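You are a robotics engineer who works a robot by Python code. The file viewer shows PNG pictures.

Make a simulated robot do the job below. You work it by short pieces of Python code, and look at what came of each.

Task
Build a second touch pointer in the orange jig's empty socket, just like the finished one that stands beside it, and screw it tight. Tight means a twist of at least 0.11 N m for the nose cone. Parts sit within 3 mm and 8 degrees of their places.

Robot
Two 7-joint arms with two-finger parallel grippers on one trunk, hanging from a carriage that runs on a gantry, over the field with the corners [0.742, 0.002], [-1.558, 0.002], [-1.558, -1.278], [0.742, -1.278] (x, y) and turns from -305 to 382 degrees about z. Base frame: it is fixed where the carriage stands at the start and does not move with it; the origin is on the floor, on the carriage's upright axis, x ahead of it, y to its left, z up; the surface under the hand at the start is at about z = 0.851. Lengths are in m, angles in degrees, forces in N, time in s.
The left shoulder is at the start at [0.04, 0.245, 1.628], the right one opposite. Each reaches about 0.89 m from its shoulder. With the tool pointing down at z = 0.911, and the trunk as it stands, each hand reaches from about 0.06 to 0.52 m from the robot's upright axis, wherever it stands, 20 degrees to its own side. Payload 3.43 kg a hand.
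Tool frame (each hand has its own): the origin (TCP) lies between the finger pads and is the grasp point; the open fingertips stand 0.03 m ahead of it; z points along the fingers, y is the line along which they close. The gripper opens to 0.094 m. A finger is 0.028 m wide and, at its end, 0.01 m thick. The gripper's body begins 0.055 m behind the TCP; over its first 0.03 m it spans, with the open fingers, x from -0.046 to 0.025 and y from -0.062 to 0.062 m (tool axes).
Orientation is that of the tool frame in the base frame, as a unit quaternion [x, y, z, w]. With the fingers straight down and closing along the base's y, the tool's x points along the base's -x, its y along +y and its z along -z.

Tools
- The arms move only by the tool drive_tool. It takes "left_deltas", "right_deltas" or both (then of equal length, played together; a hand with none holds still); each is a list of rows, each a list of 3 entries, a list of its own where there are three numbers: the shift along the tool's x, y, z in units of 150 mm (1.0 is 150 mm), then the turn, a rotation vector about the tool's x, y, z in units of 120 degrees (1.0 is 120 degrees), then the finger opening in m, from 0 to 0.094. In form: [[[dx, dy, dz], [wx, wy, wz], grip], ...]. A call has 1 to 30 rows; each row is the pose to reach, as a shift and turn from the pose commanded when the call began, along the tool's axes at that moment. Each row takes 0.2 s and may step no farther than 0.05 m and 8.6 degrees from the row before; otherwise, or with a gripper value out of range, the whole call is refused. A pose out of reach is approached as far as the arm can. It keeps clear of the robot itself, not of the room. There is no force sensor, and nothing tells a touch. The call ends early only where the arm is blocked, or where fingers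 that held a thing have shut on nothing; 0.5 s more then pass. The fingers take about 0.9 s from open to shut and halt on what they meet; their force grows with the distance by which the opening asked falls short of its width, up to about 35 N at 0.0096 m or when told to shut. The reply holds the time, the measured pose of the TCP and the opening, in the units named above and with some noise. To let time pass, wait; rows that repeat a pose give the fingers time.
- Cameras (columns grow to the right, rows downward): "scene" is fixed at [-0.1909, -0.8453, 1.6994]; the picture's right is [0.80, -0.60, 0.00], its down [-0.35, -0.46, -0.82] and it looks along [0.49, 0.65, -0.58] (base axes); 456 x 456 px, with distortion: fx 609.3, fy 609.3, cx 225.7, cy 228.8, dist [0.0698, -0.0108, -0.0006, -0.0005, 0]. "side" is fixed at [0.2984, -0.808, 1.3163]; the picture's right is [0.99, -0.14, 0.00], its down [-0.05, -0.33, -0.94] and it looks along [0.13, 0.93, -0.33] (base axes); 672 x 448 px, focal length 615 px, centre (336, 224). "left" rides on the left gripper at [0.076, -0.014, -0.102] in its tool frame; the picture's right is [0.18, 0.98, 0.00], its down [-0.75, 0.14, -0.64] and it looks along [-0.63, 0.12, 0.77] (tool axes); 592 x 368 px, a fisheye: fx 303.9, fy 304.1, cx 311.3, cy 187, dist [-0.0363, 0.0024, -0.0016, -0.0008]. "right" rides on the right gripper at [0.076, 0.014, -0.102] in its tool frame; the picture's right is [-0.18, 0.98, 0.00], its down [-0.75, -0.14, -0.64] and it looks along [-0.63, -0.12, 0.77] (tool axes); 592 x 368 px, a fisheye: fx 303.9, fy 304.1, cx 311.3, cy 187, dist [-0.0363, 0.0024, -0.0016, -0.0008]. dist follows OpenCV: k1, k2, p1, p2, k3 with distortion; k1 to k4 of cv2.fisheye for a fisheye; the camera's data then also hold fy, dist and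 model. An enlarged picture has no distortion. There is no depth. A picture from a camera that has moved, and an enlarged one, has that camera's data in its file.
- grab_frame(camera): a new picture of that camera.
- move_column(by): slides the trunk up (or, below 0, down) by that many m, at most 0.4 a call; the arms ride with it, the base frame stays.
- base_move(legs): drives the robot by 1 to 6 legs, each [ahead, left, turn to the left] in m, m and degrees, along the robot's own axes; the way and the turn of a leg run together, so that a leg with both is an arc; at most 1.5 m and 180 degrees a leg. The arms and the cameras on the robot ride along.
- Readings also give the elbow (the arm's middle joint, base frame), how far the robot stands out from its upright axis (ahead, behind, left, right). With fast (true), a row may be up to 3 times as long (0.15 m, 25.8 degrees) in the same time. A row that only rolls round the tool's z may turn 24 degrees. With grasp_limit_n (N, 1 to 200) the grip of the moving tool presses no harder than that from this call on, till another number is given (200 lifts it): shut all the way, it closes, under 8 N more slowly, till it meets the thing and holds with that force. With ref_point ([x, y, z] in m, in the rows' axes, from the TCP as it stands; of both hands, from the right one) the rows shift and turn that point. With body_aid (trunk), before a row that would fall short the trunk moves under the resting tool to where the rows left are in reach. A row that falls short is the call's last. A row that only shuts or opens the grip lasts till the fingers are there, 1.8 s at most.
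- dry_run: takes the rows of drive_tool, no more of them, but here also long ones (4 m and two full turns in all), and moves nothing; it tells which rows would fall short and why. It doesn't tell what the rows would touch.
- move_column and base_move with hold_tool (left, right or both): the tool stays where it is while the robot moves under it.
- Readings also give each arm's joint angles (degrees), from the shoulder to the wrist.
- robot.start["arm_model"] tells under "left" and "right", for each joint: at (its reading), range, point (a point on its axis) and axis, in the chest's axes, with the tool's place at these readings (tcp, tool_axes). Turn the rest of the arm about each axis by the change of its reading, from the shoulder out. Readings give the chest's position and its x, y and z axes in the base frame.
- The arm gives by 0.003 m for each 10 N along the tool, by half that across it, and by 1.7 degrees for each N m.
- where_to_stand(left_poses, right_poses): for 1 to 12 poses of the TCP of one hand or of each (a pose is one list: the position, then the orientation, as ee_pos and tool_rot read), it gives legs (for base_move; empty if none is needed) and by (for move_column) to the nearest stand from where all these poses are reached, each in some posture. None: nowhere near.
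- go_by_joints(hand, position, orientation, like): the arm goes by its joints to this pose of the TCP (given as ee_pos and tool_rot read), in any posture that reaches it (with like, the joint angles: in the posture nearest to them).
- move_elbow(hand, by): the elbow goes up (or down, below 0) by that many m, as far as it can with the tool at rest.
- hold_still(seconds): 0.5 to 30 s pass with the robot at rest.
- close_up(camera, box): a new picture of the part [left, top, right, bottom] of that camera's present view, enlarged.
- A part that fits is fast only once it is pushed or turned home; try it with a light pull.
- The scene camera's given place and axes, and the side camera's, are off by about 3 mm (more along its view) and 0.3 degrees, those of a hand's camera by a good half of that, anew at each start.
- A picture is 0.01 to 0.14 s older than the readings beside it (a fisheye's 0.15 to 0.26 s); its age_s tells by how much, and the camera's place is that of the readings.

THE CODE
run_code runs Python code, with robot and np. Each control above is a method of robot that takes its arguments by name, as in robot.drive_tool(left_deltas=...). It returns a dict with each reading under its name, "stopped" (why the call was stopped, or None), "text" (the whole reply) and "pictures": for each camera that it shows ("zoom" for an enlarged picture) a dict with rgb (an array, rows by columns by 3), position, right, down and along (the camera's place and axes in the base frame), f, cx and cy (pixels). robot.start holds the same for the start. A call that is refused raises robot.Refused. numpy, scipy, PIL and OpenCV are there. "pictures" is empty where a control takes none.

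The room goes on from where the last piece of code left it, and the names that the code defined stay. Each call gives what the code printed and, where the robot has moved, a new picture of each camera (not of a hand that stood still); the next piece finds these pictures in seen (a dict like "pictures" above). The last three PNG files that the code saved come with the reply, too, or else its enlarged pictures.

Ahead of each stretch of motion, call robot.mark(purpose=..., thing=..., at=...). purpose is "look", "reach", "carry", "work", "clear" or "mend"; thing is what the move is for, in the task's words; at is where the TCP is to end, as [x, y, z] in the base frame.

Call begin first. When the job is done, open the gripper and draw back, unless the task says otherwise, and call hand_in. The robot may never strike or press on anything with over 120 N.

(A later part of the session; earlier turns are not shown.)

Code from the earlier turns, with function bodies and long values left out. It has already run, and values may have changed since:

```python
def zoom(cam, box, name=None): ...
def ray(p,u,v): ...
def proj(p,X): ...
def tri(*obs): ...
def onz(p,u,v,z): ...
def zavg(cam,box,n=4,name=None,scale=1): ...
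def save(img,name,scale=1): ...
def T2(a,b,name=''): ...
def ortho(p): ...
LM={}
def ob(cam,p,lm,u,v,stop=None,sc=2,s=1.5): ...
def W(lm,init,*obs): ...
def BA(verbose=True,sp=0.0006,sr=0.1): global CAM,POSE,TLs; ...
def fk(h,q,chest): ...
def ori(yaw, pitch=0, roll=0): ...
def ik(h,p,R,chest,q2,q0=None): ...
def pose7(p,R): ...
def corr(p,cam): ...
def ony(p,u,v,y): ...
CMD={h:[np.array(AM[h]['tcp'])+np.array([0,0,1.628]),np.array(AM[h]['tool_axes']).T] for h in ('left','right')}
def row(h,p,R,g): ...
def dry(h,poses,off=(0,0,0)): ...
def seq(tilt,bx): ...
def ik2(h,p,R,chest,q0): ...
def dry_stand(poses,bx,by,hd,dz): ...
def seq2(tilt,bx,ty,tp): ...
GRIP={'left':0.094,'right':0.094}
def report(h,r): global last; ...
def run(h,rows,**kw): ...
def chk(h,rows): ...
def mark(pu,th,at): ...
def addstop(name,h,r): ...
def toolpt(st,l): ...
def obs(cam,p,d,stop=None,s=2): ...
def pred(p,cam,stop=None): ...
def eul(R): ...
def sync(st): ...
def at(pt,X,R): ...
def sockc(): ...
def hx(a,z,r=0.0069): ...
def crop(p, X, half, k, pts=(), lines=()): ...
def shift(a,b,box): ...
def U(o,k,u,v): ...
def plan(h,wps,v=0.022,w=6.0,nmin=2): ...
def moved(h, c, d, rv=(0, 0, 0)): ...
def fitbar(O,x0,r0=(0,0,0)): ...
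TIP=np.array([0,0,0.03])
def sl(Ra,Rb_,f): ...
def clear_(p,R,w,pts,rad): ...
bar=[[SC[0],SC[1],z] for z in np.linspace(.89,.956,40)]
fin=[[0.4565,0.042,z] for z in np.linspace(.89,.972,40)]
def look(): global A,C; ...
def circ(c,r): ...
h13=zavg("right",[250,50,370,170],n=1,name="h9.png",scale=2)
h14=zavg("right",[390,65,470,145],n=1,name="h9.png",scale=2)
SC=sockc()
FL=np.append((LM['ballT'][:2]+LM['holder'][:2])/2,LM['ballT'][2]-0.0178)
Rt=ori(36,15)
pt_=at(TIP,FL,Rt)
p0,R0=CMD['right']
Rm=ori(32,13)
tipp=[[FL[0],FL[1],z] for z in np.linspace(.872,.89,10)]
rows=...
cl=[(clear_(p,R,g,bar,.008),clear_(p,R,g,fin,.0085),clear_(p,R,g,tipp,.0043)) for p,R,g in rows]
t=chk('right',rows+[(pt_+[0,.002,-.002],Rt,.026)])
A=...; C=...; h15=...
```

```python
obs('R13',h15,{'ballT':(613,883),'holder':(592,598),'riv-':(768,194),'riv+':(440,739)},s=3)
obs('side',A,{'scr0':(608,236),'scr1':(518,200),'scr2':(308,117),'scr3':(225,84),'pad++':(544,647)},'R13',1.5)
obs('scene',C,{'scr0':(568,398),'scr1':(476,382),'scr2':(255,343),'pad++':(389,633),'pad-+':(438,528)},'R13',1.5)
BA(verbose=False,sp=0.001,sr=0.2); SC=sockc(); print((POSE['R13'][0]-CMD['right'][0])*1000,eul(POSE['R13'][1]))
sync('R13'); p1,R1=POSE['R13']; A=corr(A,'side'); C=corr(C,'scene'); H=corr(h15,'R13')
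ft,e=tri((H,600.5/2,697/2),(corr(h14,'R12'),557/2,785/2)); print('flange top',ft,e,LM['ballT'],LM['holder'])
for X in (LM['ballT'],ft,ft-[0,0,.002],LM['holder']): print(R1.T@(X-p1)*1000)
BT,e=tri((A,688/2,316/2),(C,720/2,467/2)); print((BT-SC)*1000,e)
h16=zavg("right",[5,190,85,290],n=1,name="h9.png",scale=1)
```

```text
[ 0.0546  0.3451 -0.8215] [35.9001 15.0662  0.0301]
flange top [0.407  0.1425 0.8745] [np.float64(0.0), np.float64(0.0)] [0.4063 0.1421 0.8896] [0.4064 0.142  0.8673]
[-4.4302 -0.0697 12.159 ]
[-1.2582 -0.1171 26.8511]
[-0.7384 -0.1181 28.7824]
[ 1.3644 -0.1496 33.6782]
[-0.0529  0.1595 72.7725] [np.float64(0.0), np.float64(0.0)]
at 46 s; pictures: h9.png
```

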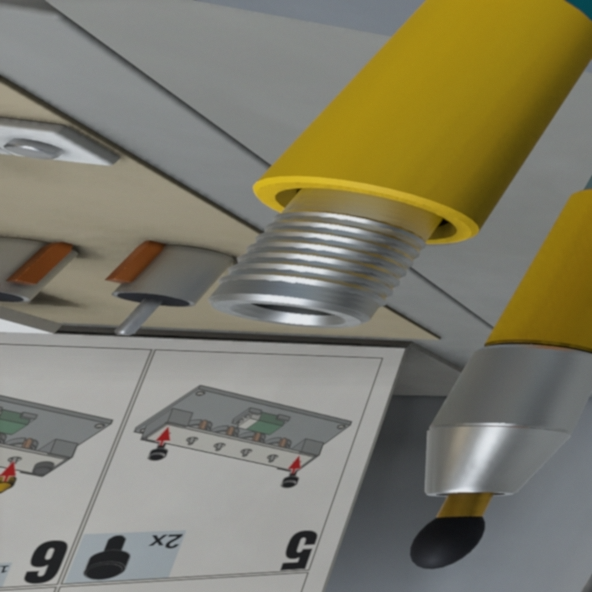

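```python
r=run('right',[(p1,R1,0.0)],grasp_limit_n=20)
h17=zavg("right",[245,70,375,200],n=1)
Ft=R1.T@(LM['ballT']-[0,0,0.016]-p1); Ft[1]=0   # collar's underside in the tool frame
Rt=ori(22,eul(R1)[1]); F0=p1+R1@Ft
rows=plan('right',[(p1+[0,0,0.024],R1,None,2.2),(at(Ft,[0.404,0.118,0.975],sl(R1,Rt,.6)),sl(R1,Rt,.6)),(at(Ft,BT+[0.001,0.008,0.035],Rt),Rt,None,1.1),(at(Ft,BT+[0,0,0.026],Rt),Rt,None,4)])
print([(1000*(p+R@Ft-BT)).round().tolist() for p,R,g in rows])
t=chk('right',rows); print(len(rows),t)
if 'every row' in t and 0.005<r['right_width']<0.010:
    mark('carry','brass tip into the bore of the barrel',at(Ft,BT+[0,0,0.003],Rt))
    run('right',rows); addstop('R14','right',last)
look()
h18=zavg("right",[250,50,370,170],n=1,name="h9.png",scale=2); pred(h18,'R14'); pred(C,'scene','R14')
```

```text
t 48.0 stop None pos [0.3997 0.1384 0.9   ] err mm [-0.6  0.6 -0.2] deg [-0.13  0.15  0.05] w 0.0076 q [8.3, -6.8, -85.4, 50.4, 5.4, -48.2, 45.8] chest [0.2118, -0.0011, 1.629]
[[10.0, 100.0, -85.0], [10.0, 100.0, -82.0], [10.0, 100.0, -75.0], [10.0, 100.0, -63.0], [9.0, 97.0, -43.0], [9.0, 91.0, -17.0], [8.0, 82.0, 6.0], [7.0, 71.0, 18.0], [5.0, 49.0, 26.0], [3.0, 25.0, 32.0], [1.0, 9.0, 35.0], [0.0, 4.0, 34.0], [0.0, 1.0, 31.0], [0.0, 0.0, 28.0], [0.0, 0.0, 26.0], [0.0, 0.0, 26.0], [-0.0, 0.0, 26.0]]
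17 every row is in reach
t 51.5 stop None pos [0.3898 0.0377 1.0122] err mm [ 0.1 -1.9 -0.8] deg [ 0.22  0.12 -0.1 ] w 0.0076 q [7.4, 17.9, -88.0, 95.4, 17.5, -70.8, 49.8] chest [0.2118, -0.0011, 1.6293]
{'pl+-': (152, 627), 'sc+-': (228, 603), 'sc++': (559, 646), 's+x-y': (435, 138), 's+y': (734, 32), 's+x+y': (609, 169), 'f-y': (281, 595), 'f-x-y': (376, 496)}
{'pad--': (484, 377), 'pad-+': (443, 364), 'pad+-': (406, 483), 'pad++': (361, 468), 'scr0': (451, 204), 'scr1': (360, 174), 'scr2': (142, 101), 'scr3': (54, 72), 'fs+': (423, 169), 'fs-': (470, 109)}
at 52 s; pictures: scene, right, side, A.png, C.png, h9.png
```

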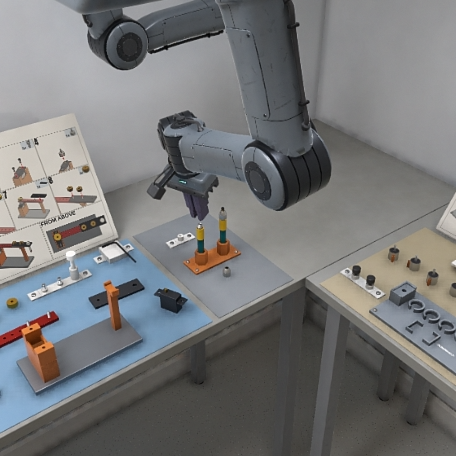

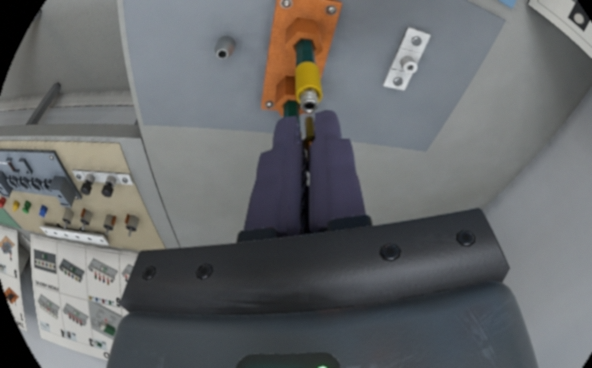

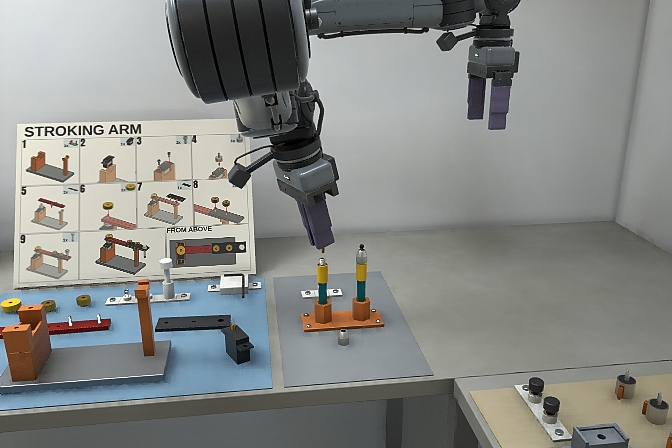

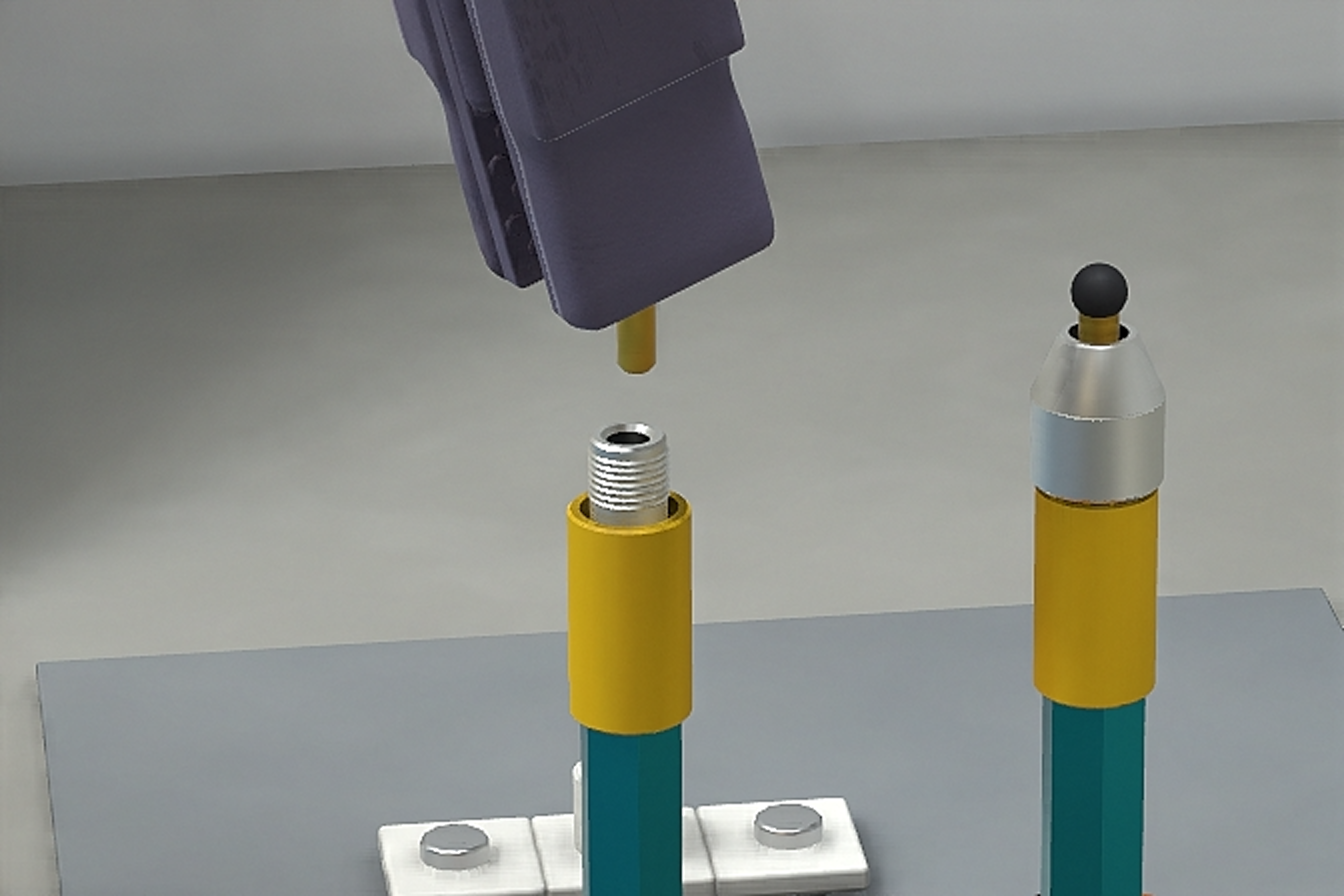

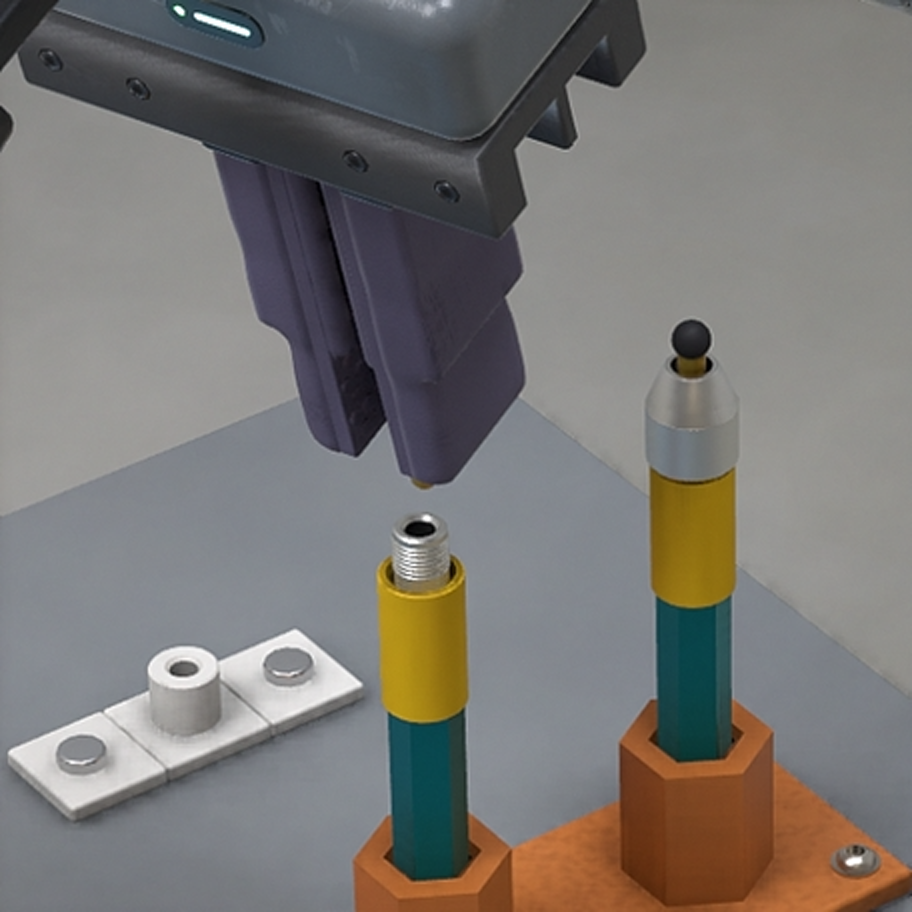

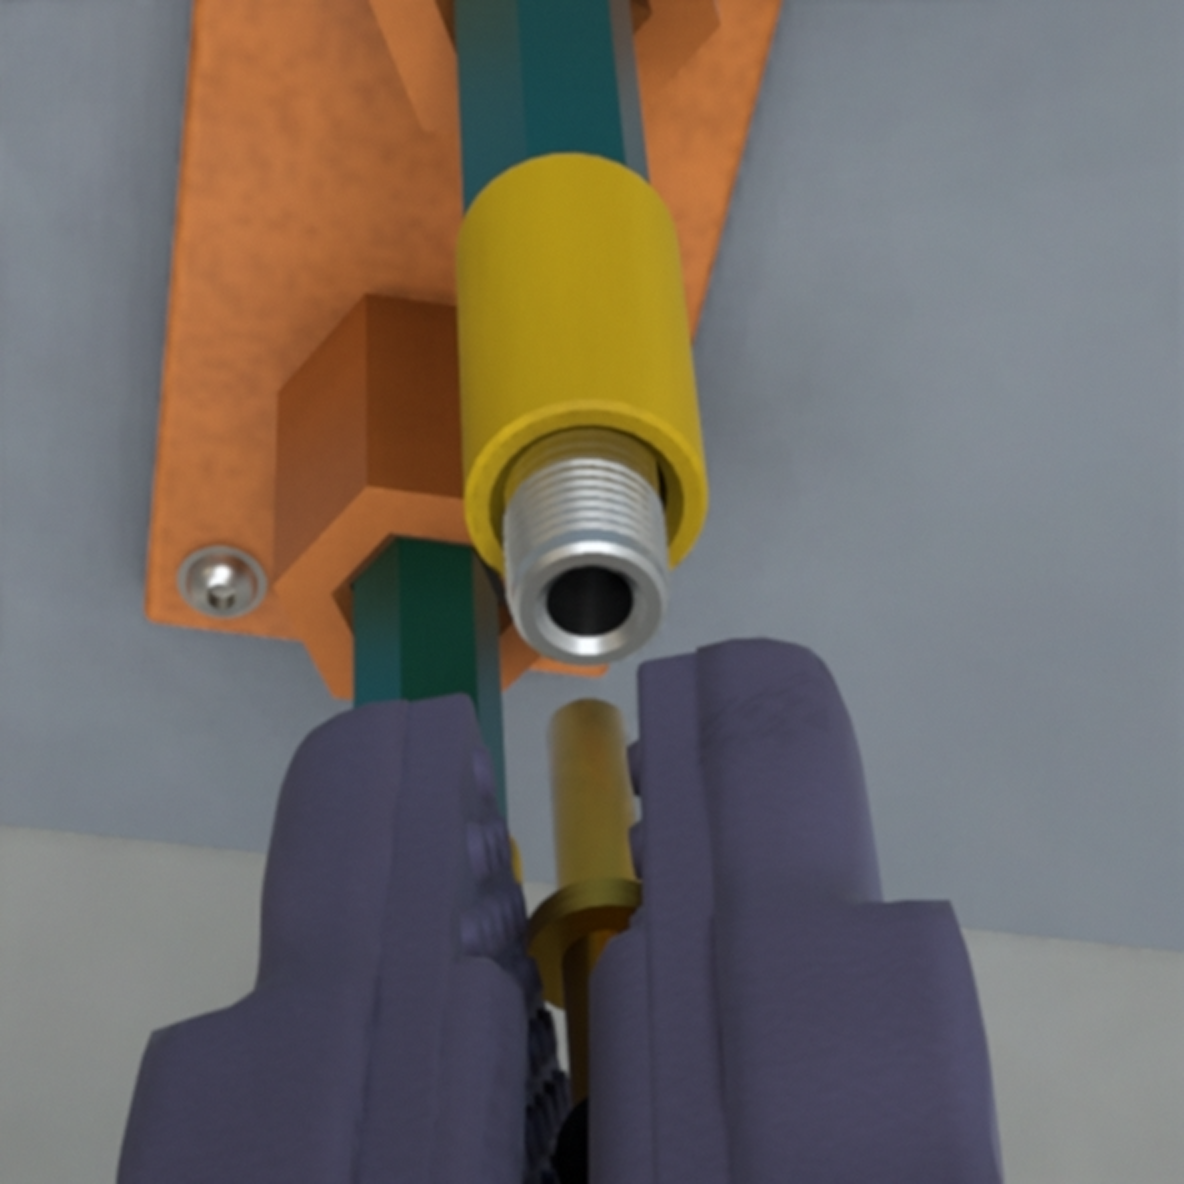

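```python
obs('R14',h18,{'sc+-':(221,597),'s+y':(721,22),'f-y':(272,587),'f-x-y':(367,487)})
obs('scene',C,{'scr0':(447,191),'scr1':(356,161),'scr2':(138,88),'scr3':(50,59),'pad++':(356,456)},'R14',1.5)
obs('side',A,{'pad++':(521,288)},'R14',1.5)
W('BT',BT,('side',A,628,435),('scene',C,420,527),('R14',h18,589,606))
BA(verbose=False,sp=0.001,sr=0.2); SC=sockc(); print((POSE['R14'][0]-CMD['right'][0])*1000,eul(POSE['R14'][1]))
sync('R14'); p1,R1=POSE['R14']; A=corr(A,'side'); C=corr(C,'scene'); H=corr(h18,'R14'); BT=LM['BT'].copy(); print('BT',(BT-SC)*1000)
te,e=tri((A,636.5/2,362/2),(H,586.5/2,733/2)); print('end',(te-BT)*1000,e,2*proj(C,te),R1.T@(te-p1)*1000)
print('collar',(p1+R1@Ft-BT)*1000)
L=[circ(BT,.0044),circ(te,.0024),circ(p1+R1@Ft,.0042)]
save(np.hstack([crop(A,BT+[0,0,.005],50,6,lines=L)[0],crop(C,BT+[0,0,.005],50,6,lines=L)[0],crop(H,BT+[0,0,.014],150,2,lines=L)[0]]),'a.png')
```

```text
[ 0.206  -0.8669  0.7024] [21.7491 14.868   0.2349]
BT [-0.189   0.168  72.7459]
end [ 1.2449 -0.4374 10.0615] [np.float64(0.05), np.float64(0.05)] [425.6586 479.1367] [ 2.9766 -0.1511 44.0639]
collar [ 0.2079 -0.7611 26.7993]
at 52 s; pictures: a.png
```

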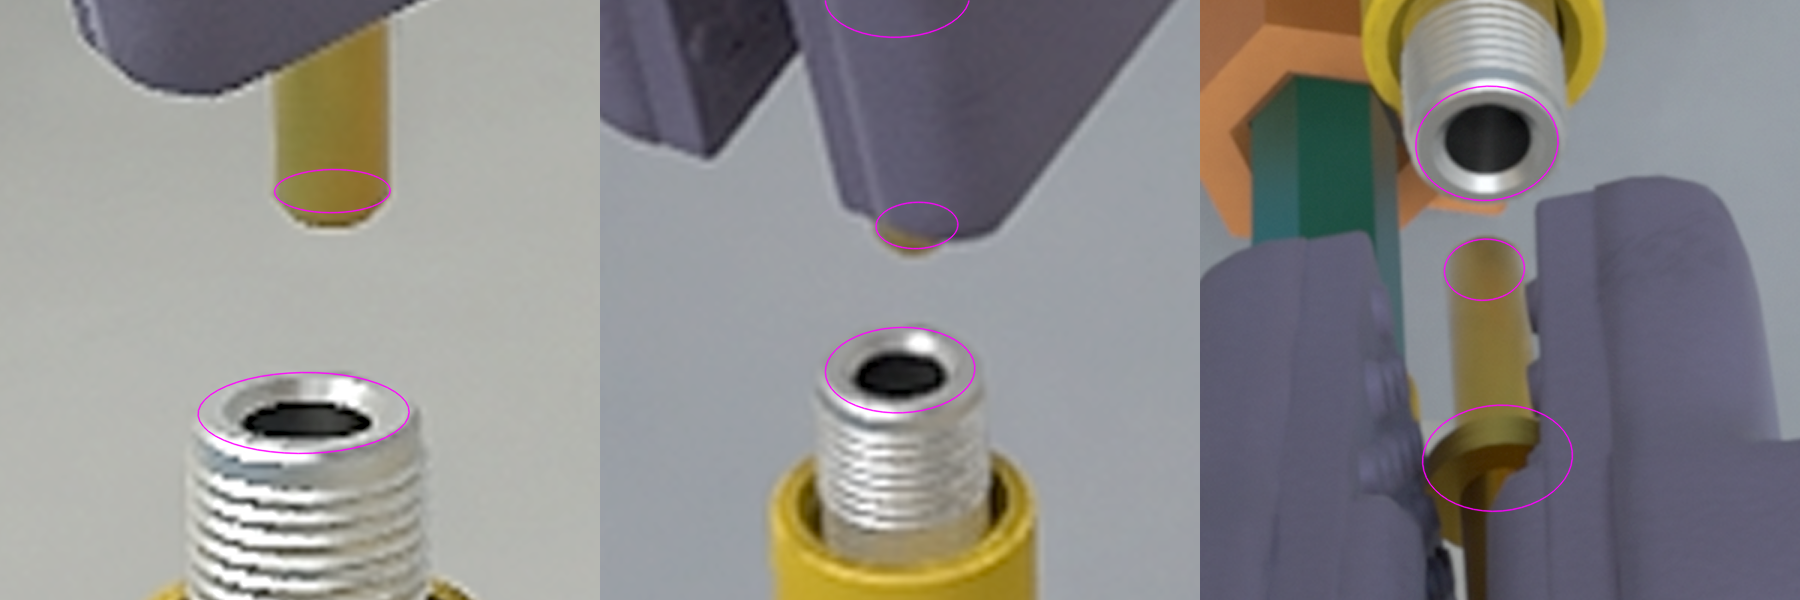

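```python
rows=plan('right',[moved('right',te,[-0.0012,0.0003,-0.0072])],v=0.003)
r=run('right',rows); addstop('R15','right',last); look()
h19=zavg("right",[250,50,370,170],n=1,name="h9.png",scale=2)
save(np.hstack([crop(A,BT+[0,0,.005],50,8,pts=[BT,BT+[0,0,.003],BT+[0,0,.008]])[0],crop(C,BT+[0,0,.005],50,8,pts=[BT,BT+[0,0,.003],BT+[0,0,.008]])[0]]),'a.png')
```

```text
t 52.6 stop None pos [0.3883 0.0394 1.0068] err mm [-0.4  0.4  0.3] deg [ 0.09 -0.15  0.09] w 0.0076 q [7.1, 17.4, -88.0, 93.9, 17.4, -69.6, 49.9] chest [0.2118, -0.0012, 1.6293]
at 53 s; pictures: scene, right, side, C.png, h9.png, a.png
```

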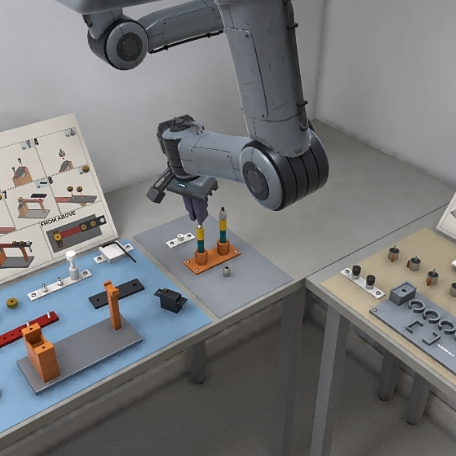

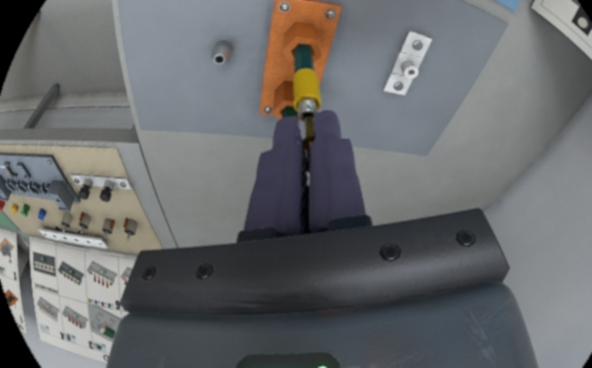

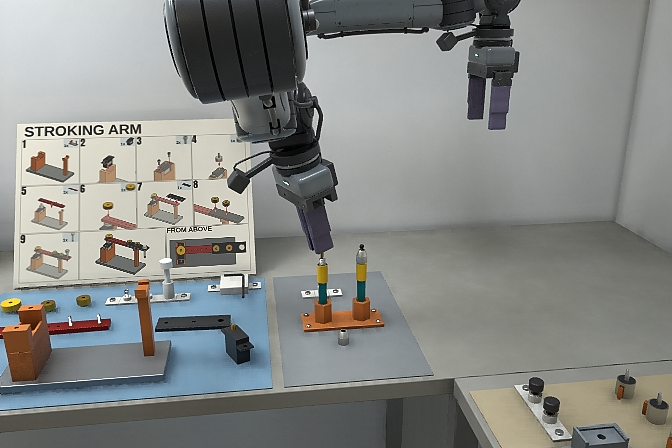

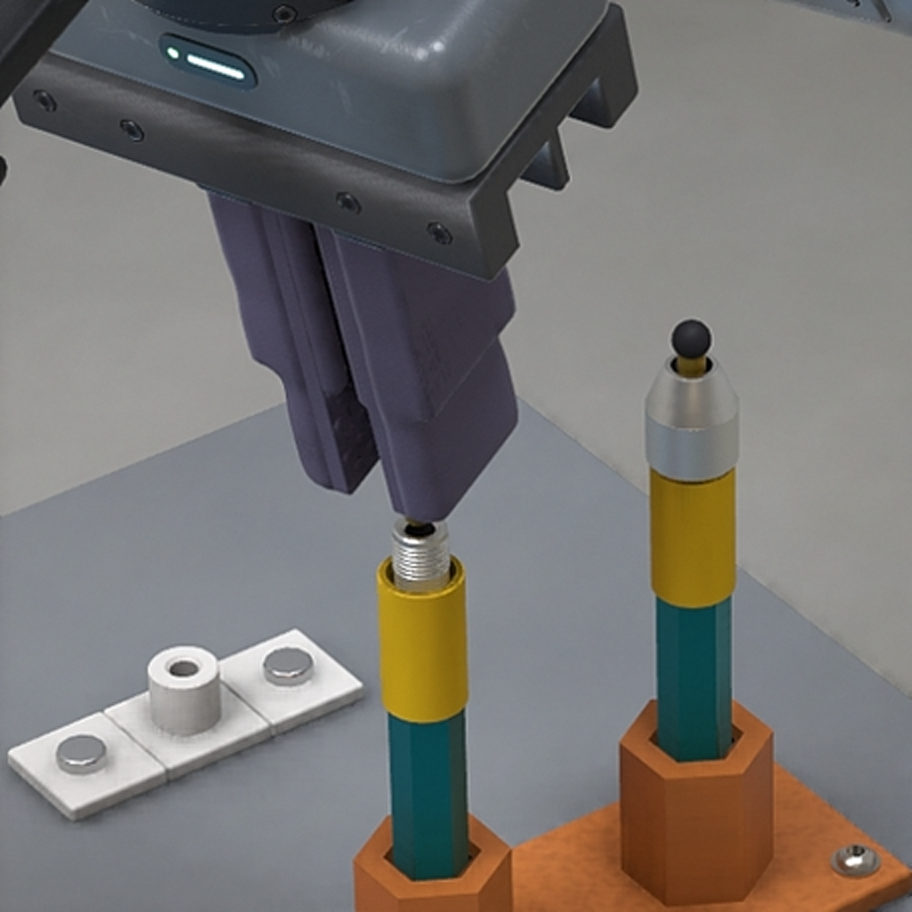

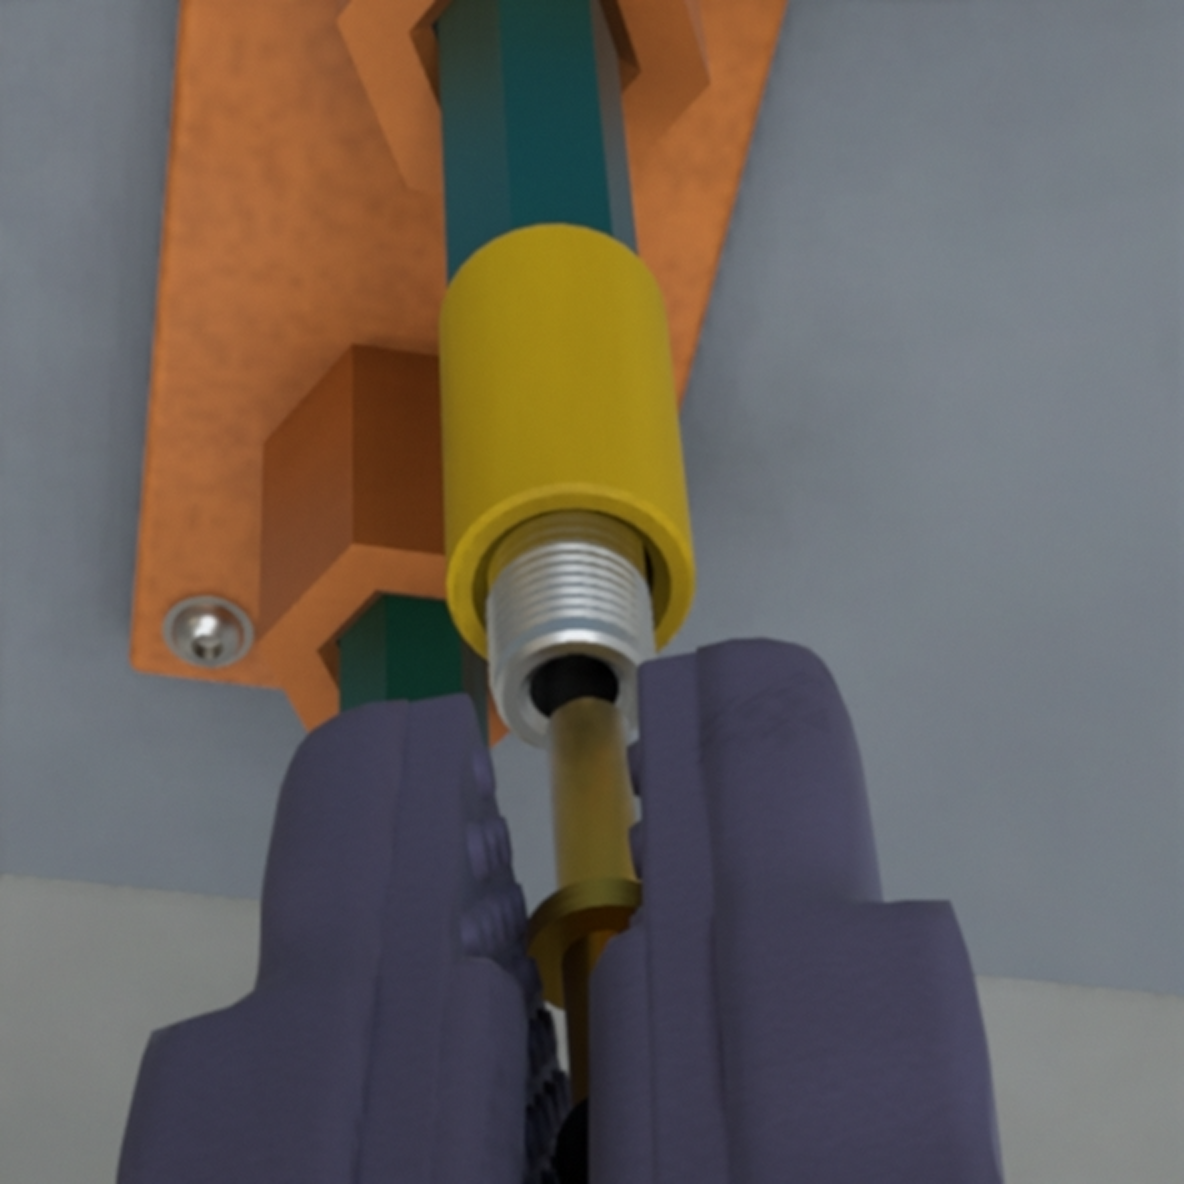

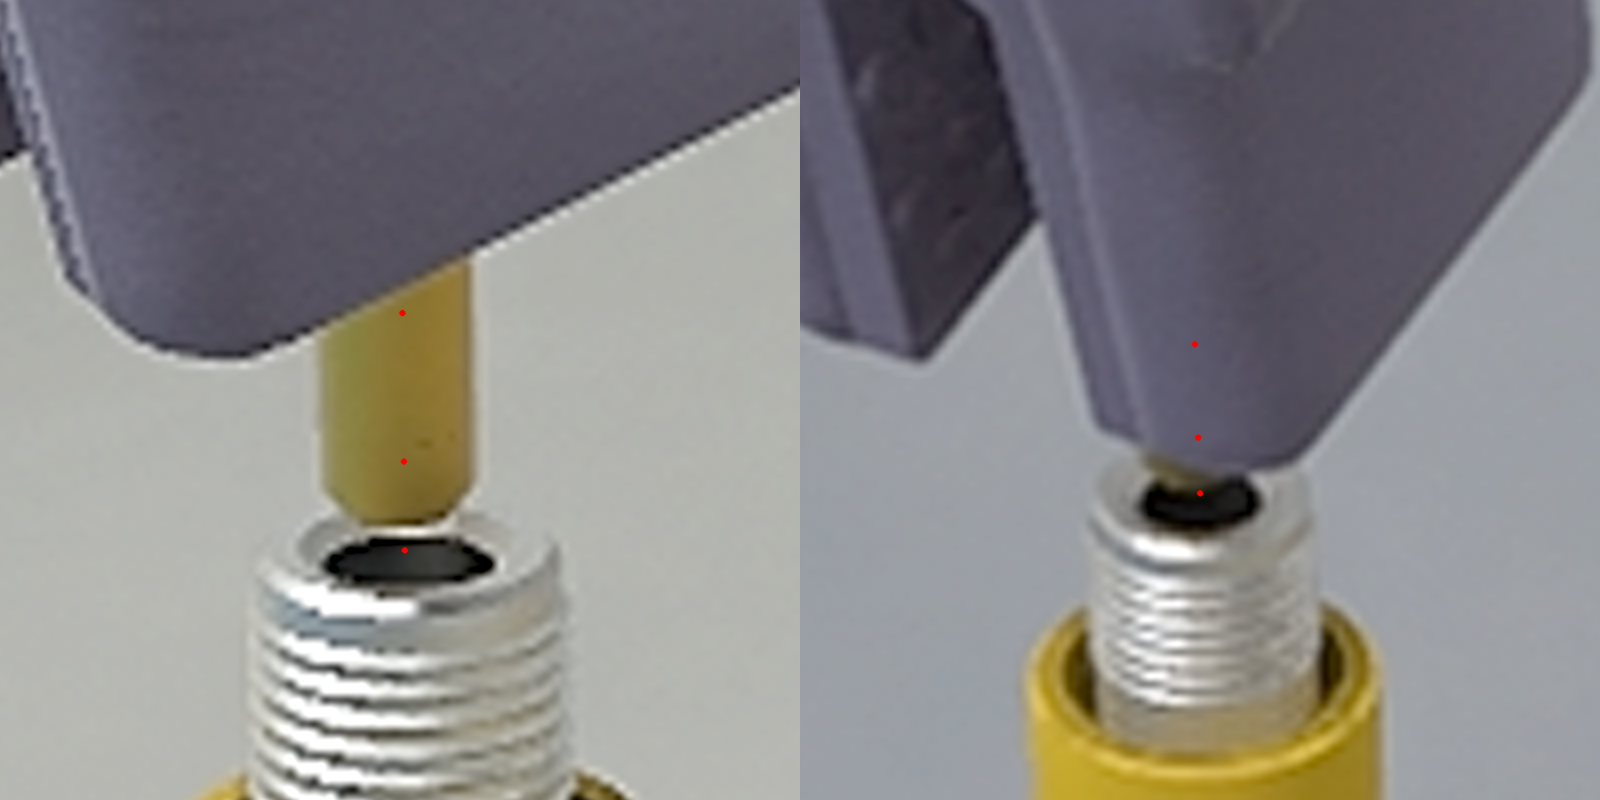

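```python
rows=plan('right',[moved('right',te,[0.00018,-0.0004,-0.0015])+(None,1.5),moved('right',te,[0.00018,-0.0004,-0.0065])],v=0.0025)
r=run('right',rows); look()
h20=zavg("right",[250,50,370,170],n=1,name="h9.png",scale=2)
print(shift(h19,h20,(265,432,318,480)))
```

```text
t 53.7 stop None pos [0.388  0.0396 1.0002] err mm [-0.9  1.   0.2] deg [ 0.09 -0.15  0.09] w 0.0076 q [6.9, 17.1, -87.8, 92.6, 17.2, -68.7, 50.0] chest [0.2118, -0.0011, 1.6293]
[-0.0346  0.0063]
at 54 s; pictures: scene, right, side, A.png, C.png, h9.png
```

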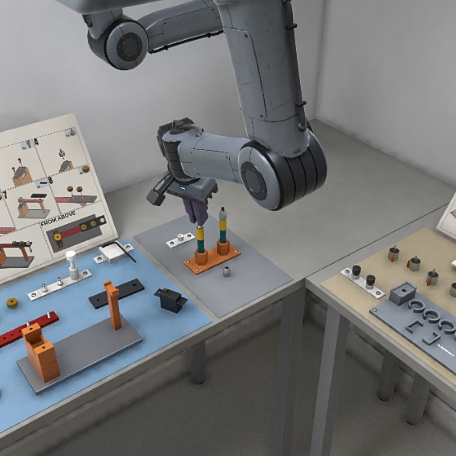

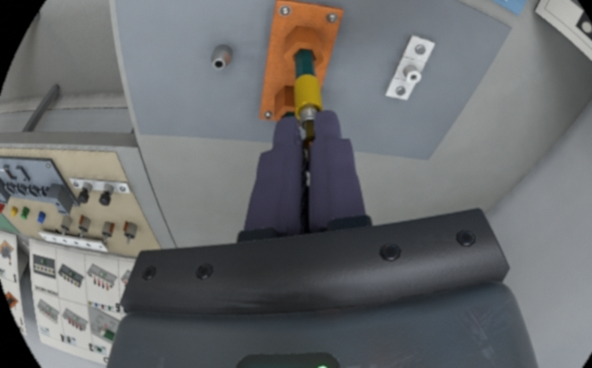

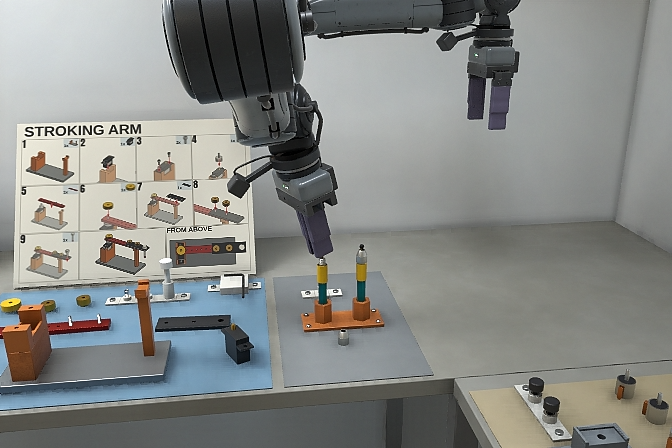

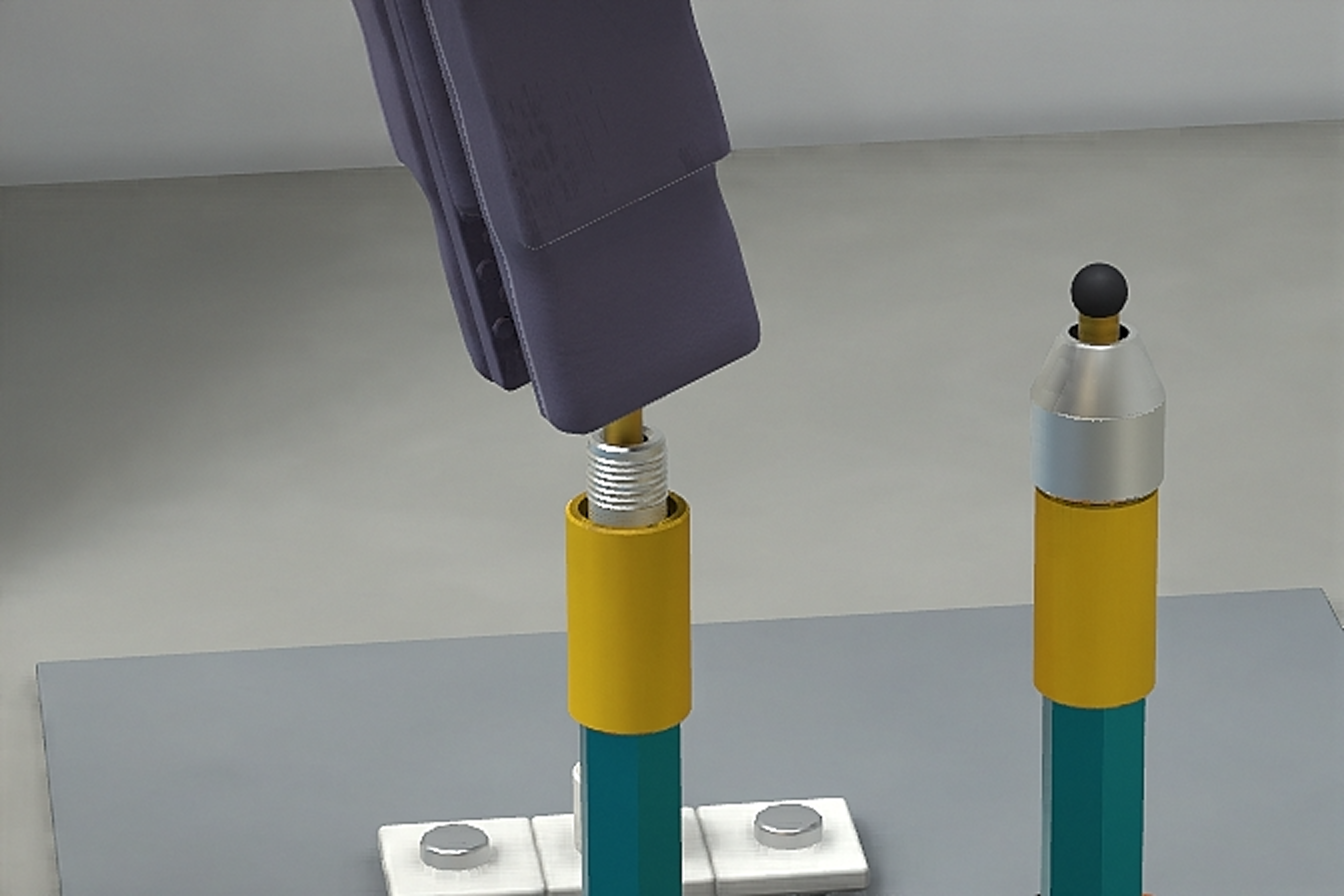

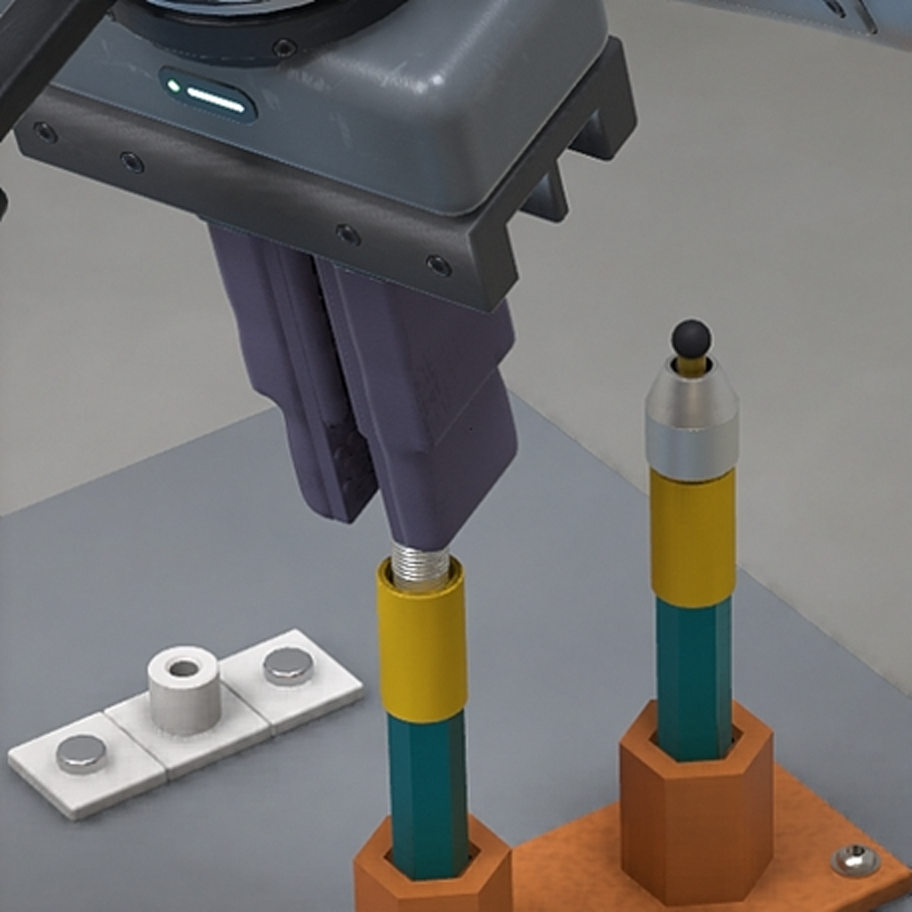

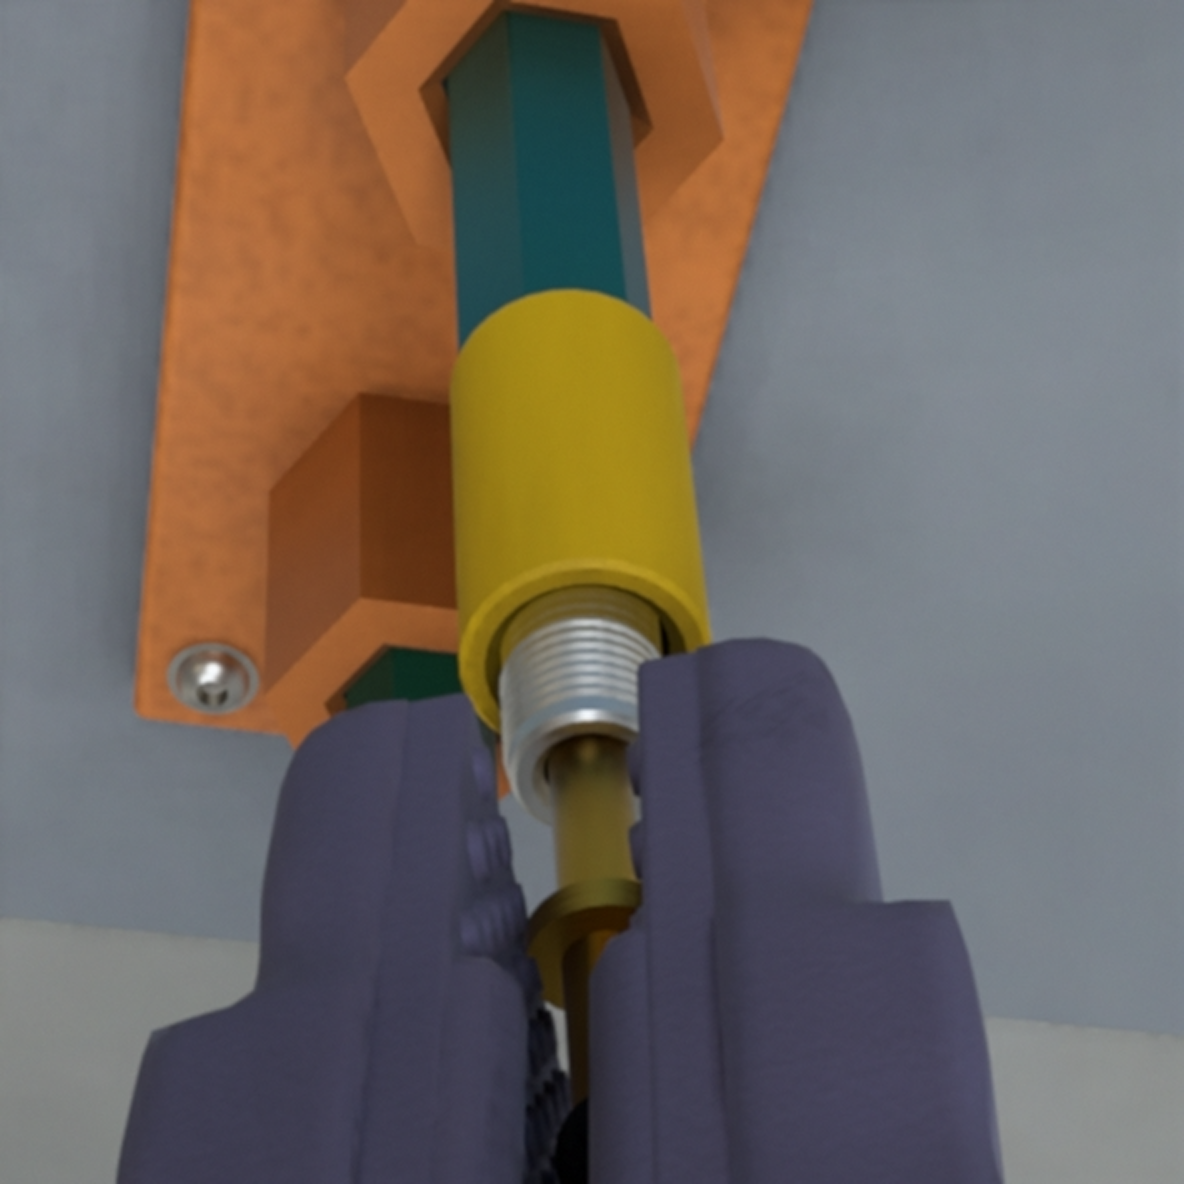

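```python
rows=plan('right',[moved('right',te,[0.0003,-0.0001,-0.0094])],v=0.003)
r=run('right',rows)
p0,R0=CMD['right']
mark('clear','brass tip in the barrel',p0)
r=run('right',[(p0,R0,0.032)]); addstop('R16','right',last); look()
h21=zavg("right",[245,60,385,200],n=1,name="h9.png",scale=2); pred(h21,'R16'); pred(C,'scene','R16'); print(2*proj(C,BT+[0,0,.016]))
```

```text
t 55.0 stop None pos [0.3888 0.0395 0.9897] err mm [-0.4  1.  -0.9] deg [ 0.09 -0.15  0.09] w 0.0076 q [6.4, 16.6, -87.3, 90.6, 16.7, -67.1, 50.1] chest [0.2117, -0.0011, 1.6293]
t 56.2 stop None pos [0.3891 0.0399 0.9897] err mm [-0.1  1.4 -0.9] deg [ 0.09 -0.15  0.09] w 0.0315 q [6.4, 16.5, -87.2, 90.5, 16.7, -67.1, 50.1] chest [0.2118, -0.0011, 1.6293]
{'pl+-': (136, 588), 'sc+-': (205, 569), 'sc++': (508, 605), 's-y': (323, 34), 's+x-y': (389, 181), 's+y': (666, 87), 's+x+y': (551, 208), 'f-y': (250, 580), 'f-x-y': (337, 493), 'BT': (544, 691)}
{'pad--': (533, 497), 'pad-+': (380, 444), 'pad+-': (456, 604), 'pad++': (298, 548), 'scr0': (443, 315), 'scr1': (353, 285), 'scr2': (138, 211), 'scr3': (51, 181), 'fs+': (475, 299), 'fs-': (522, 239)}
[417.4554 452.529 ]
at 56 s; pictures: scene, right, side, A.png, C.png, h9.png
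```

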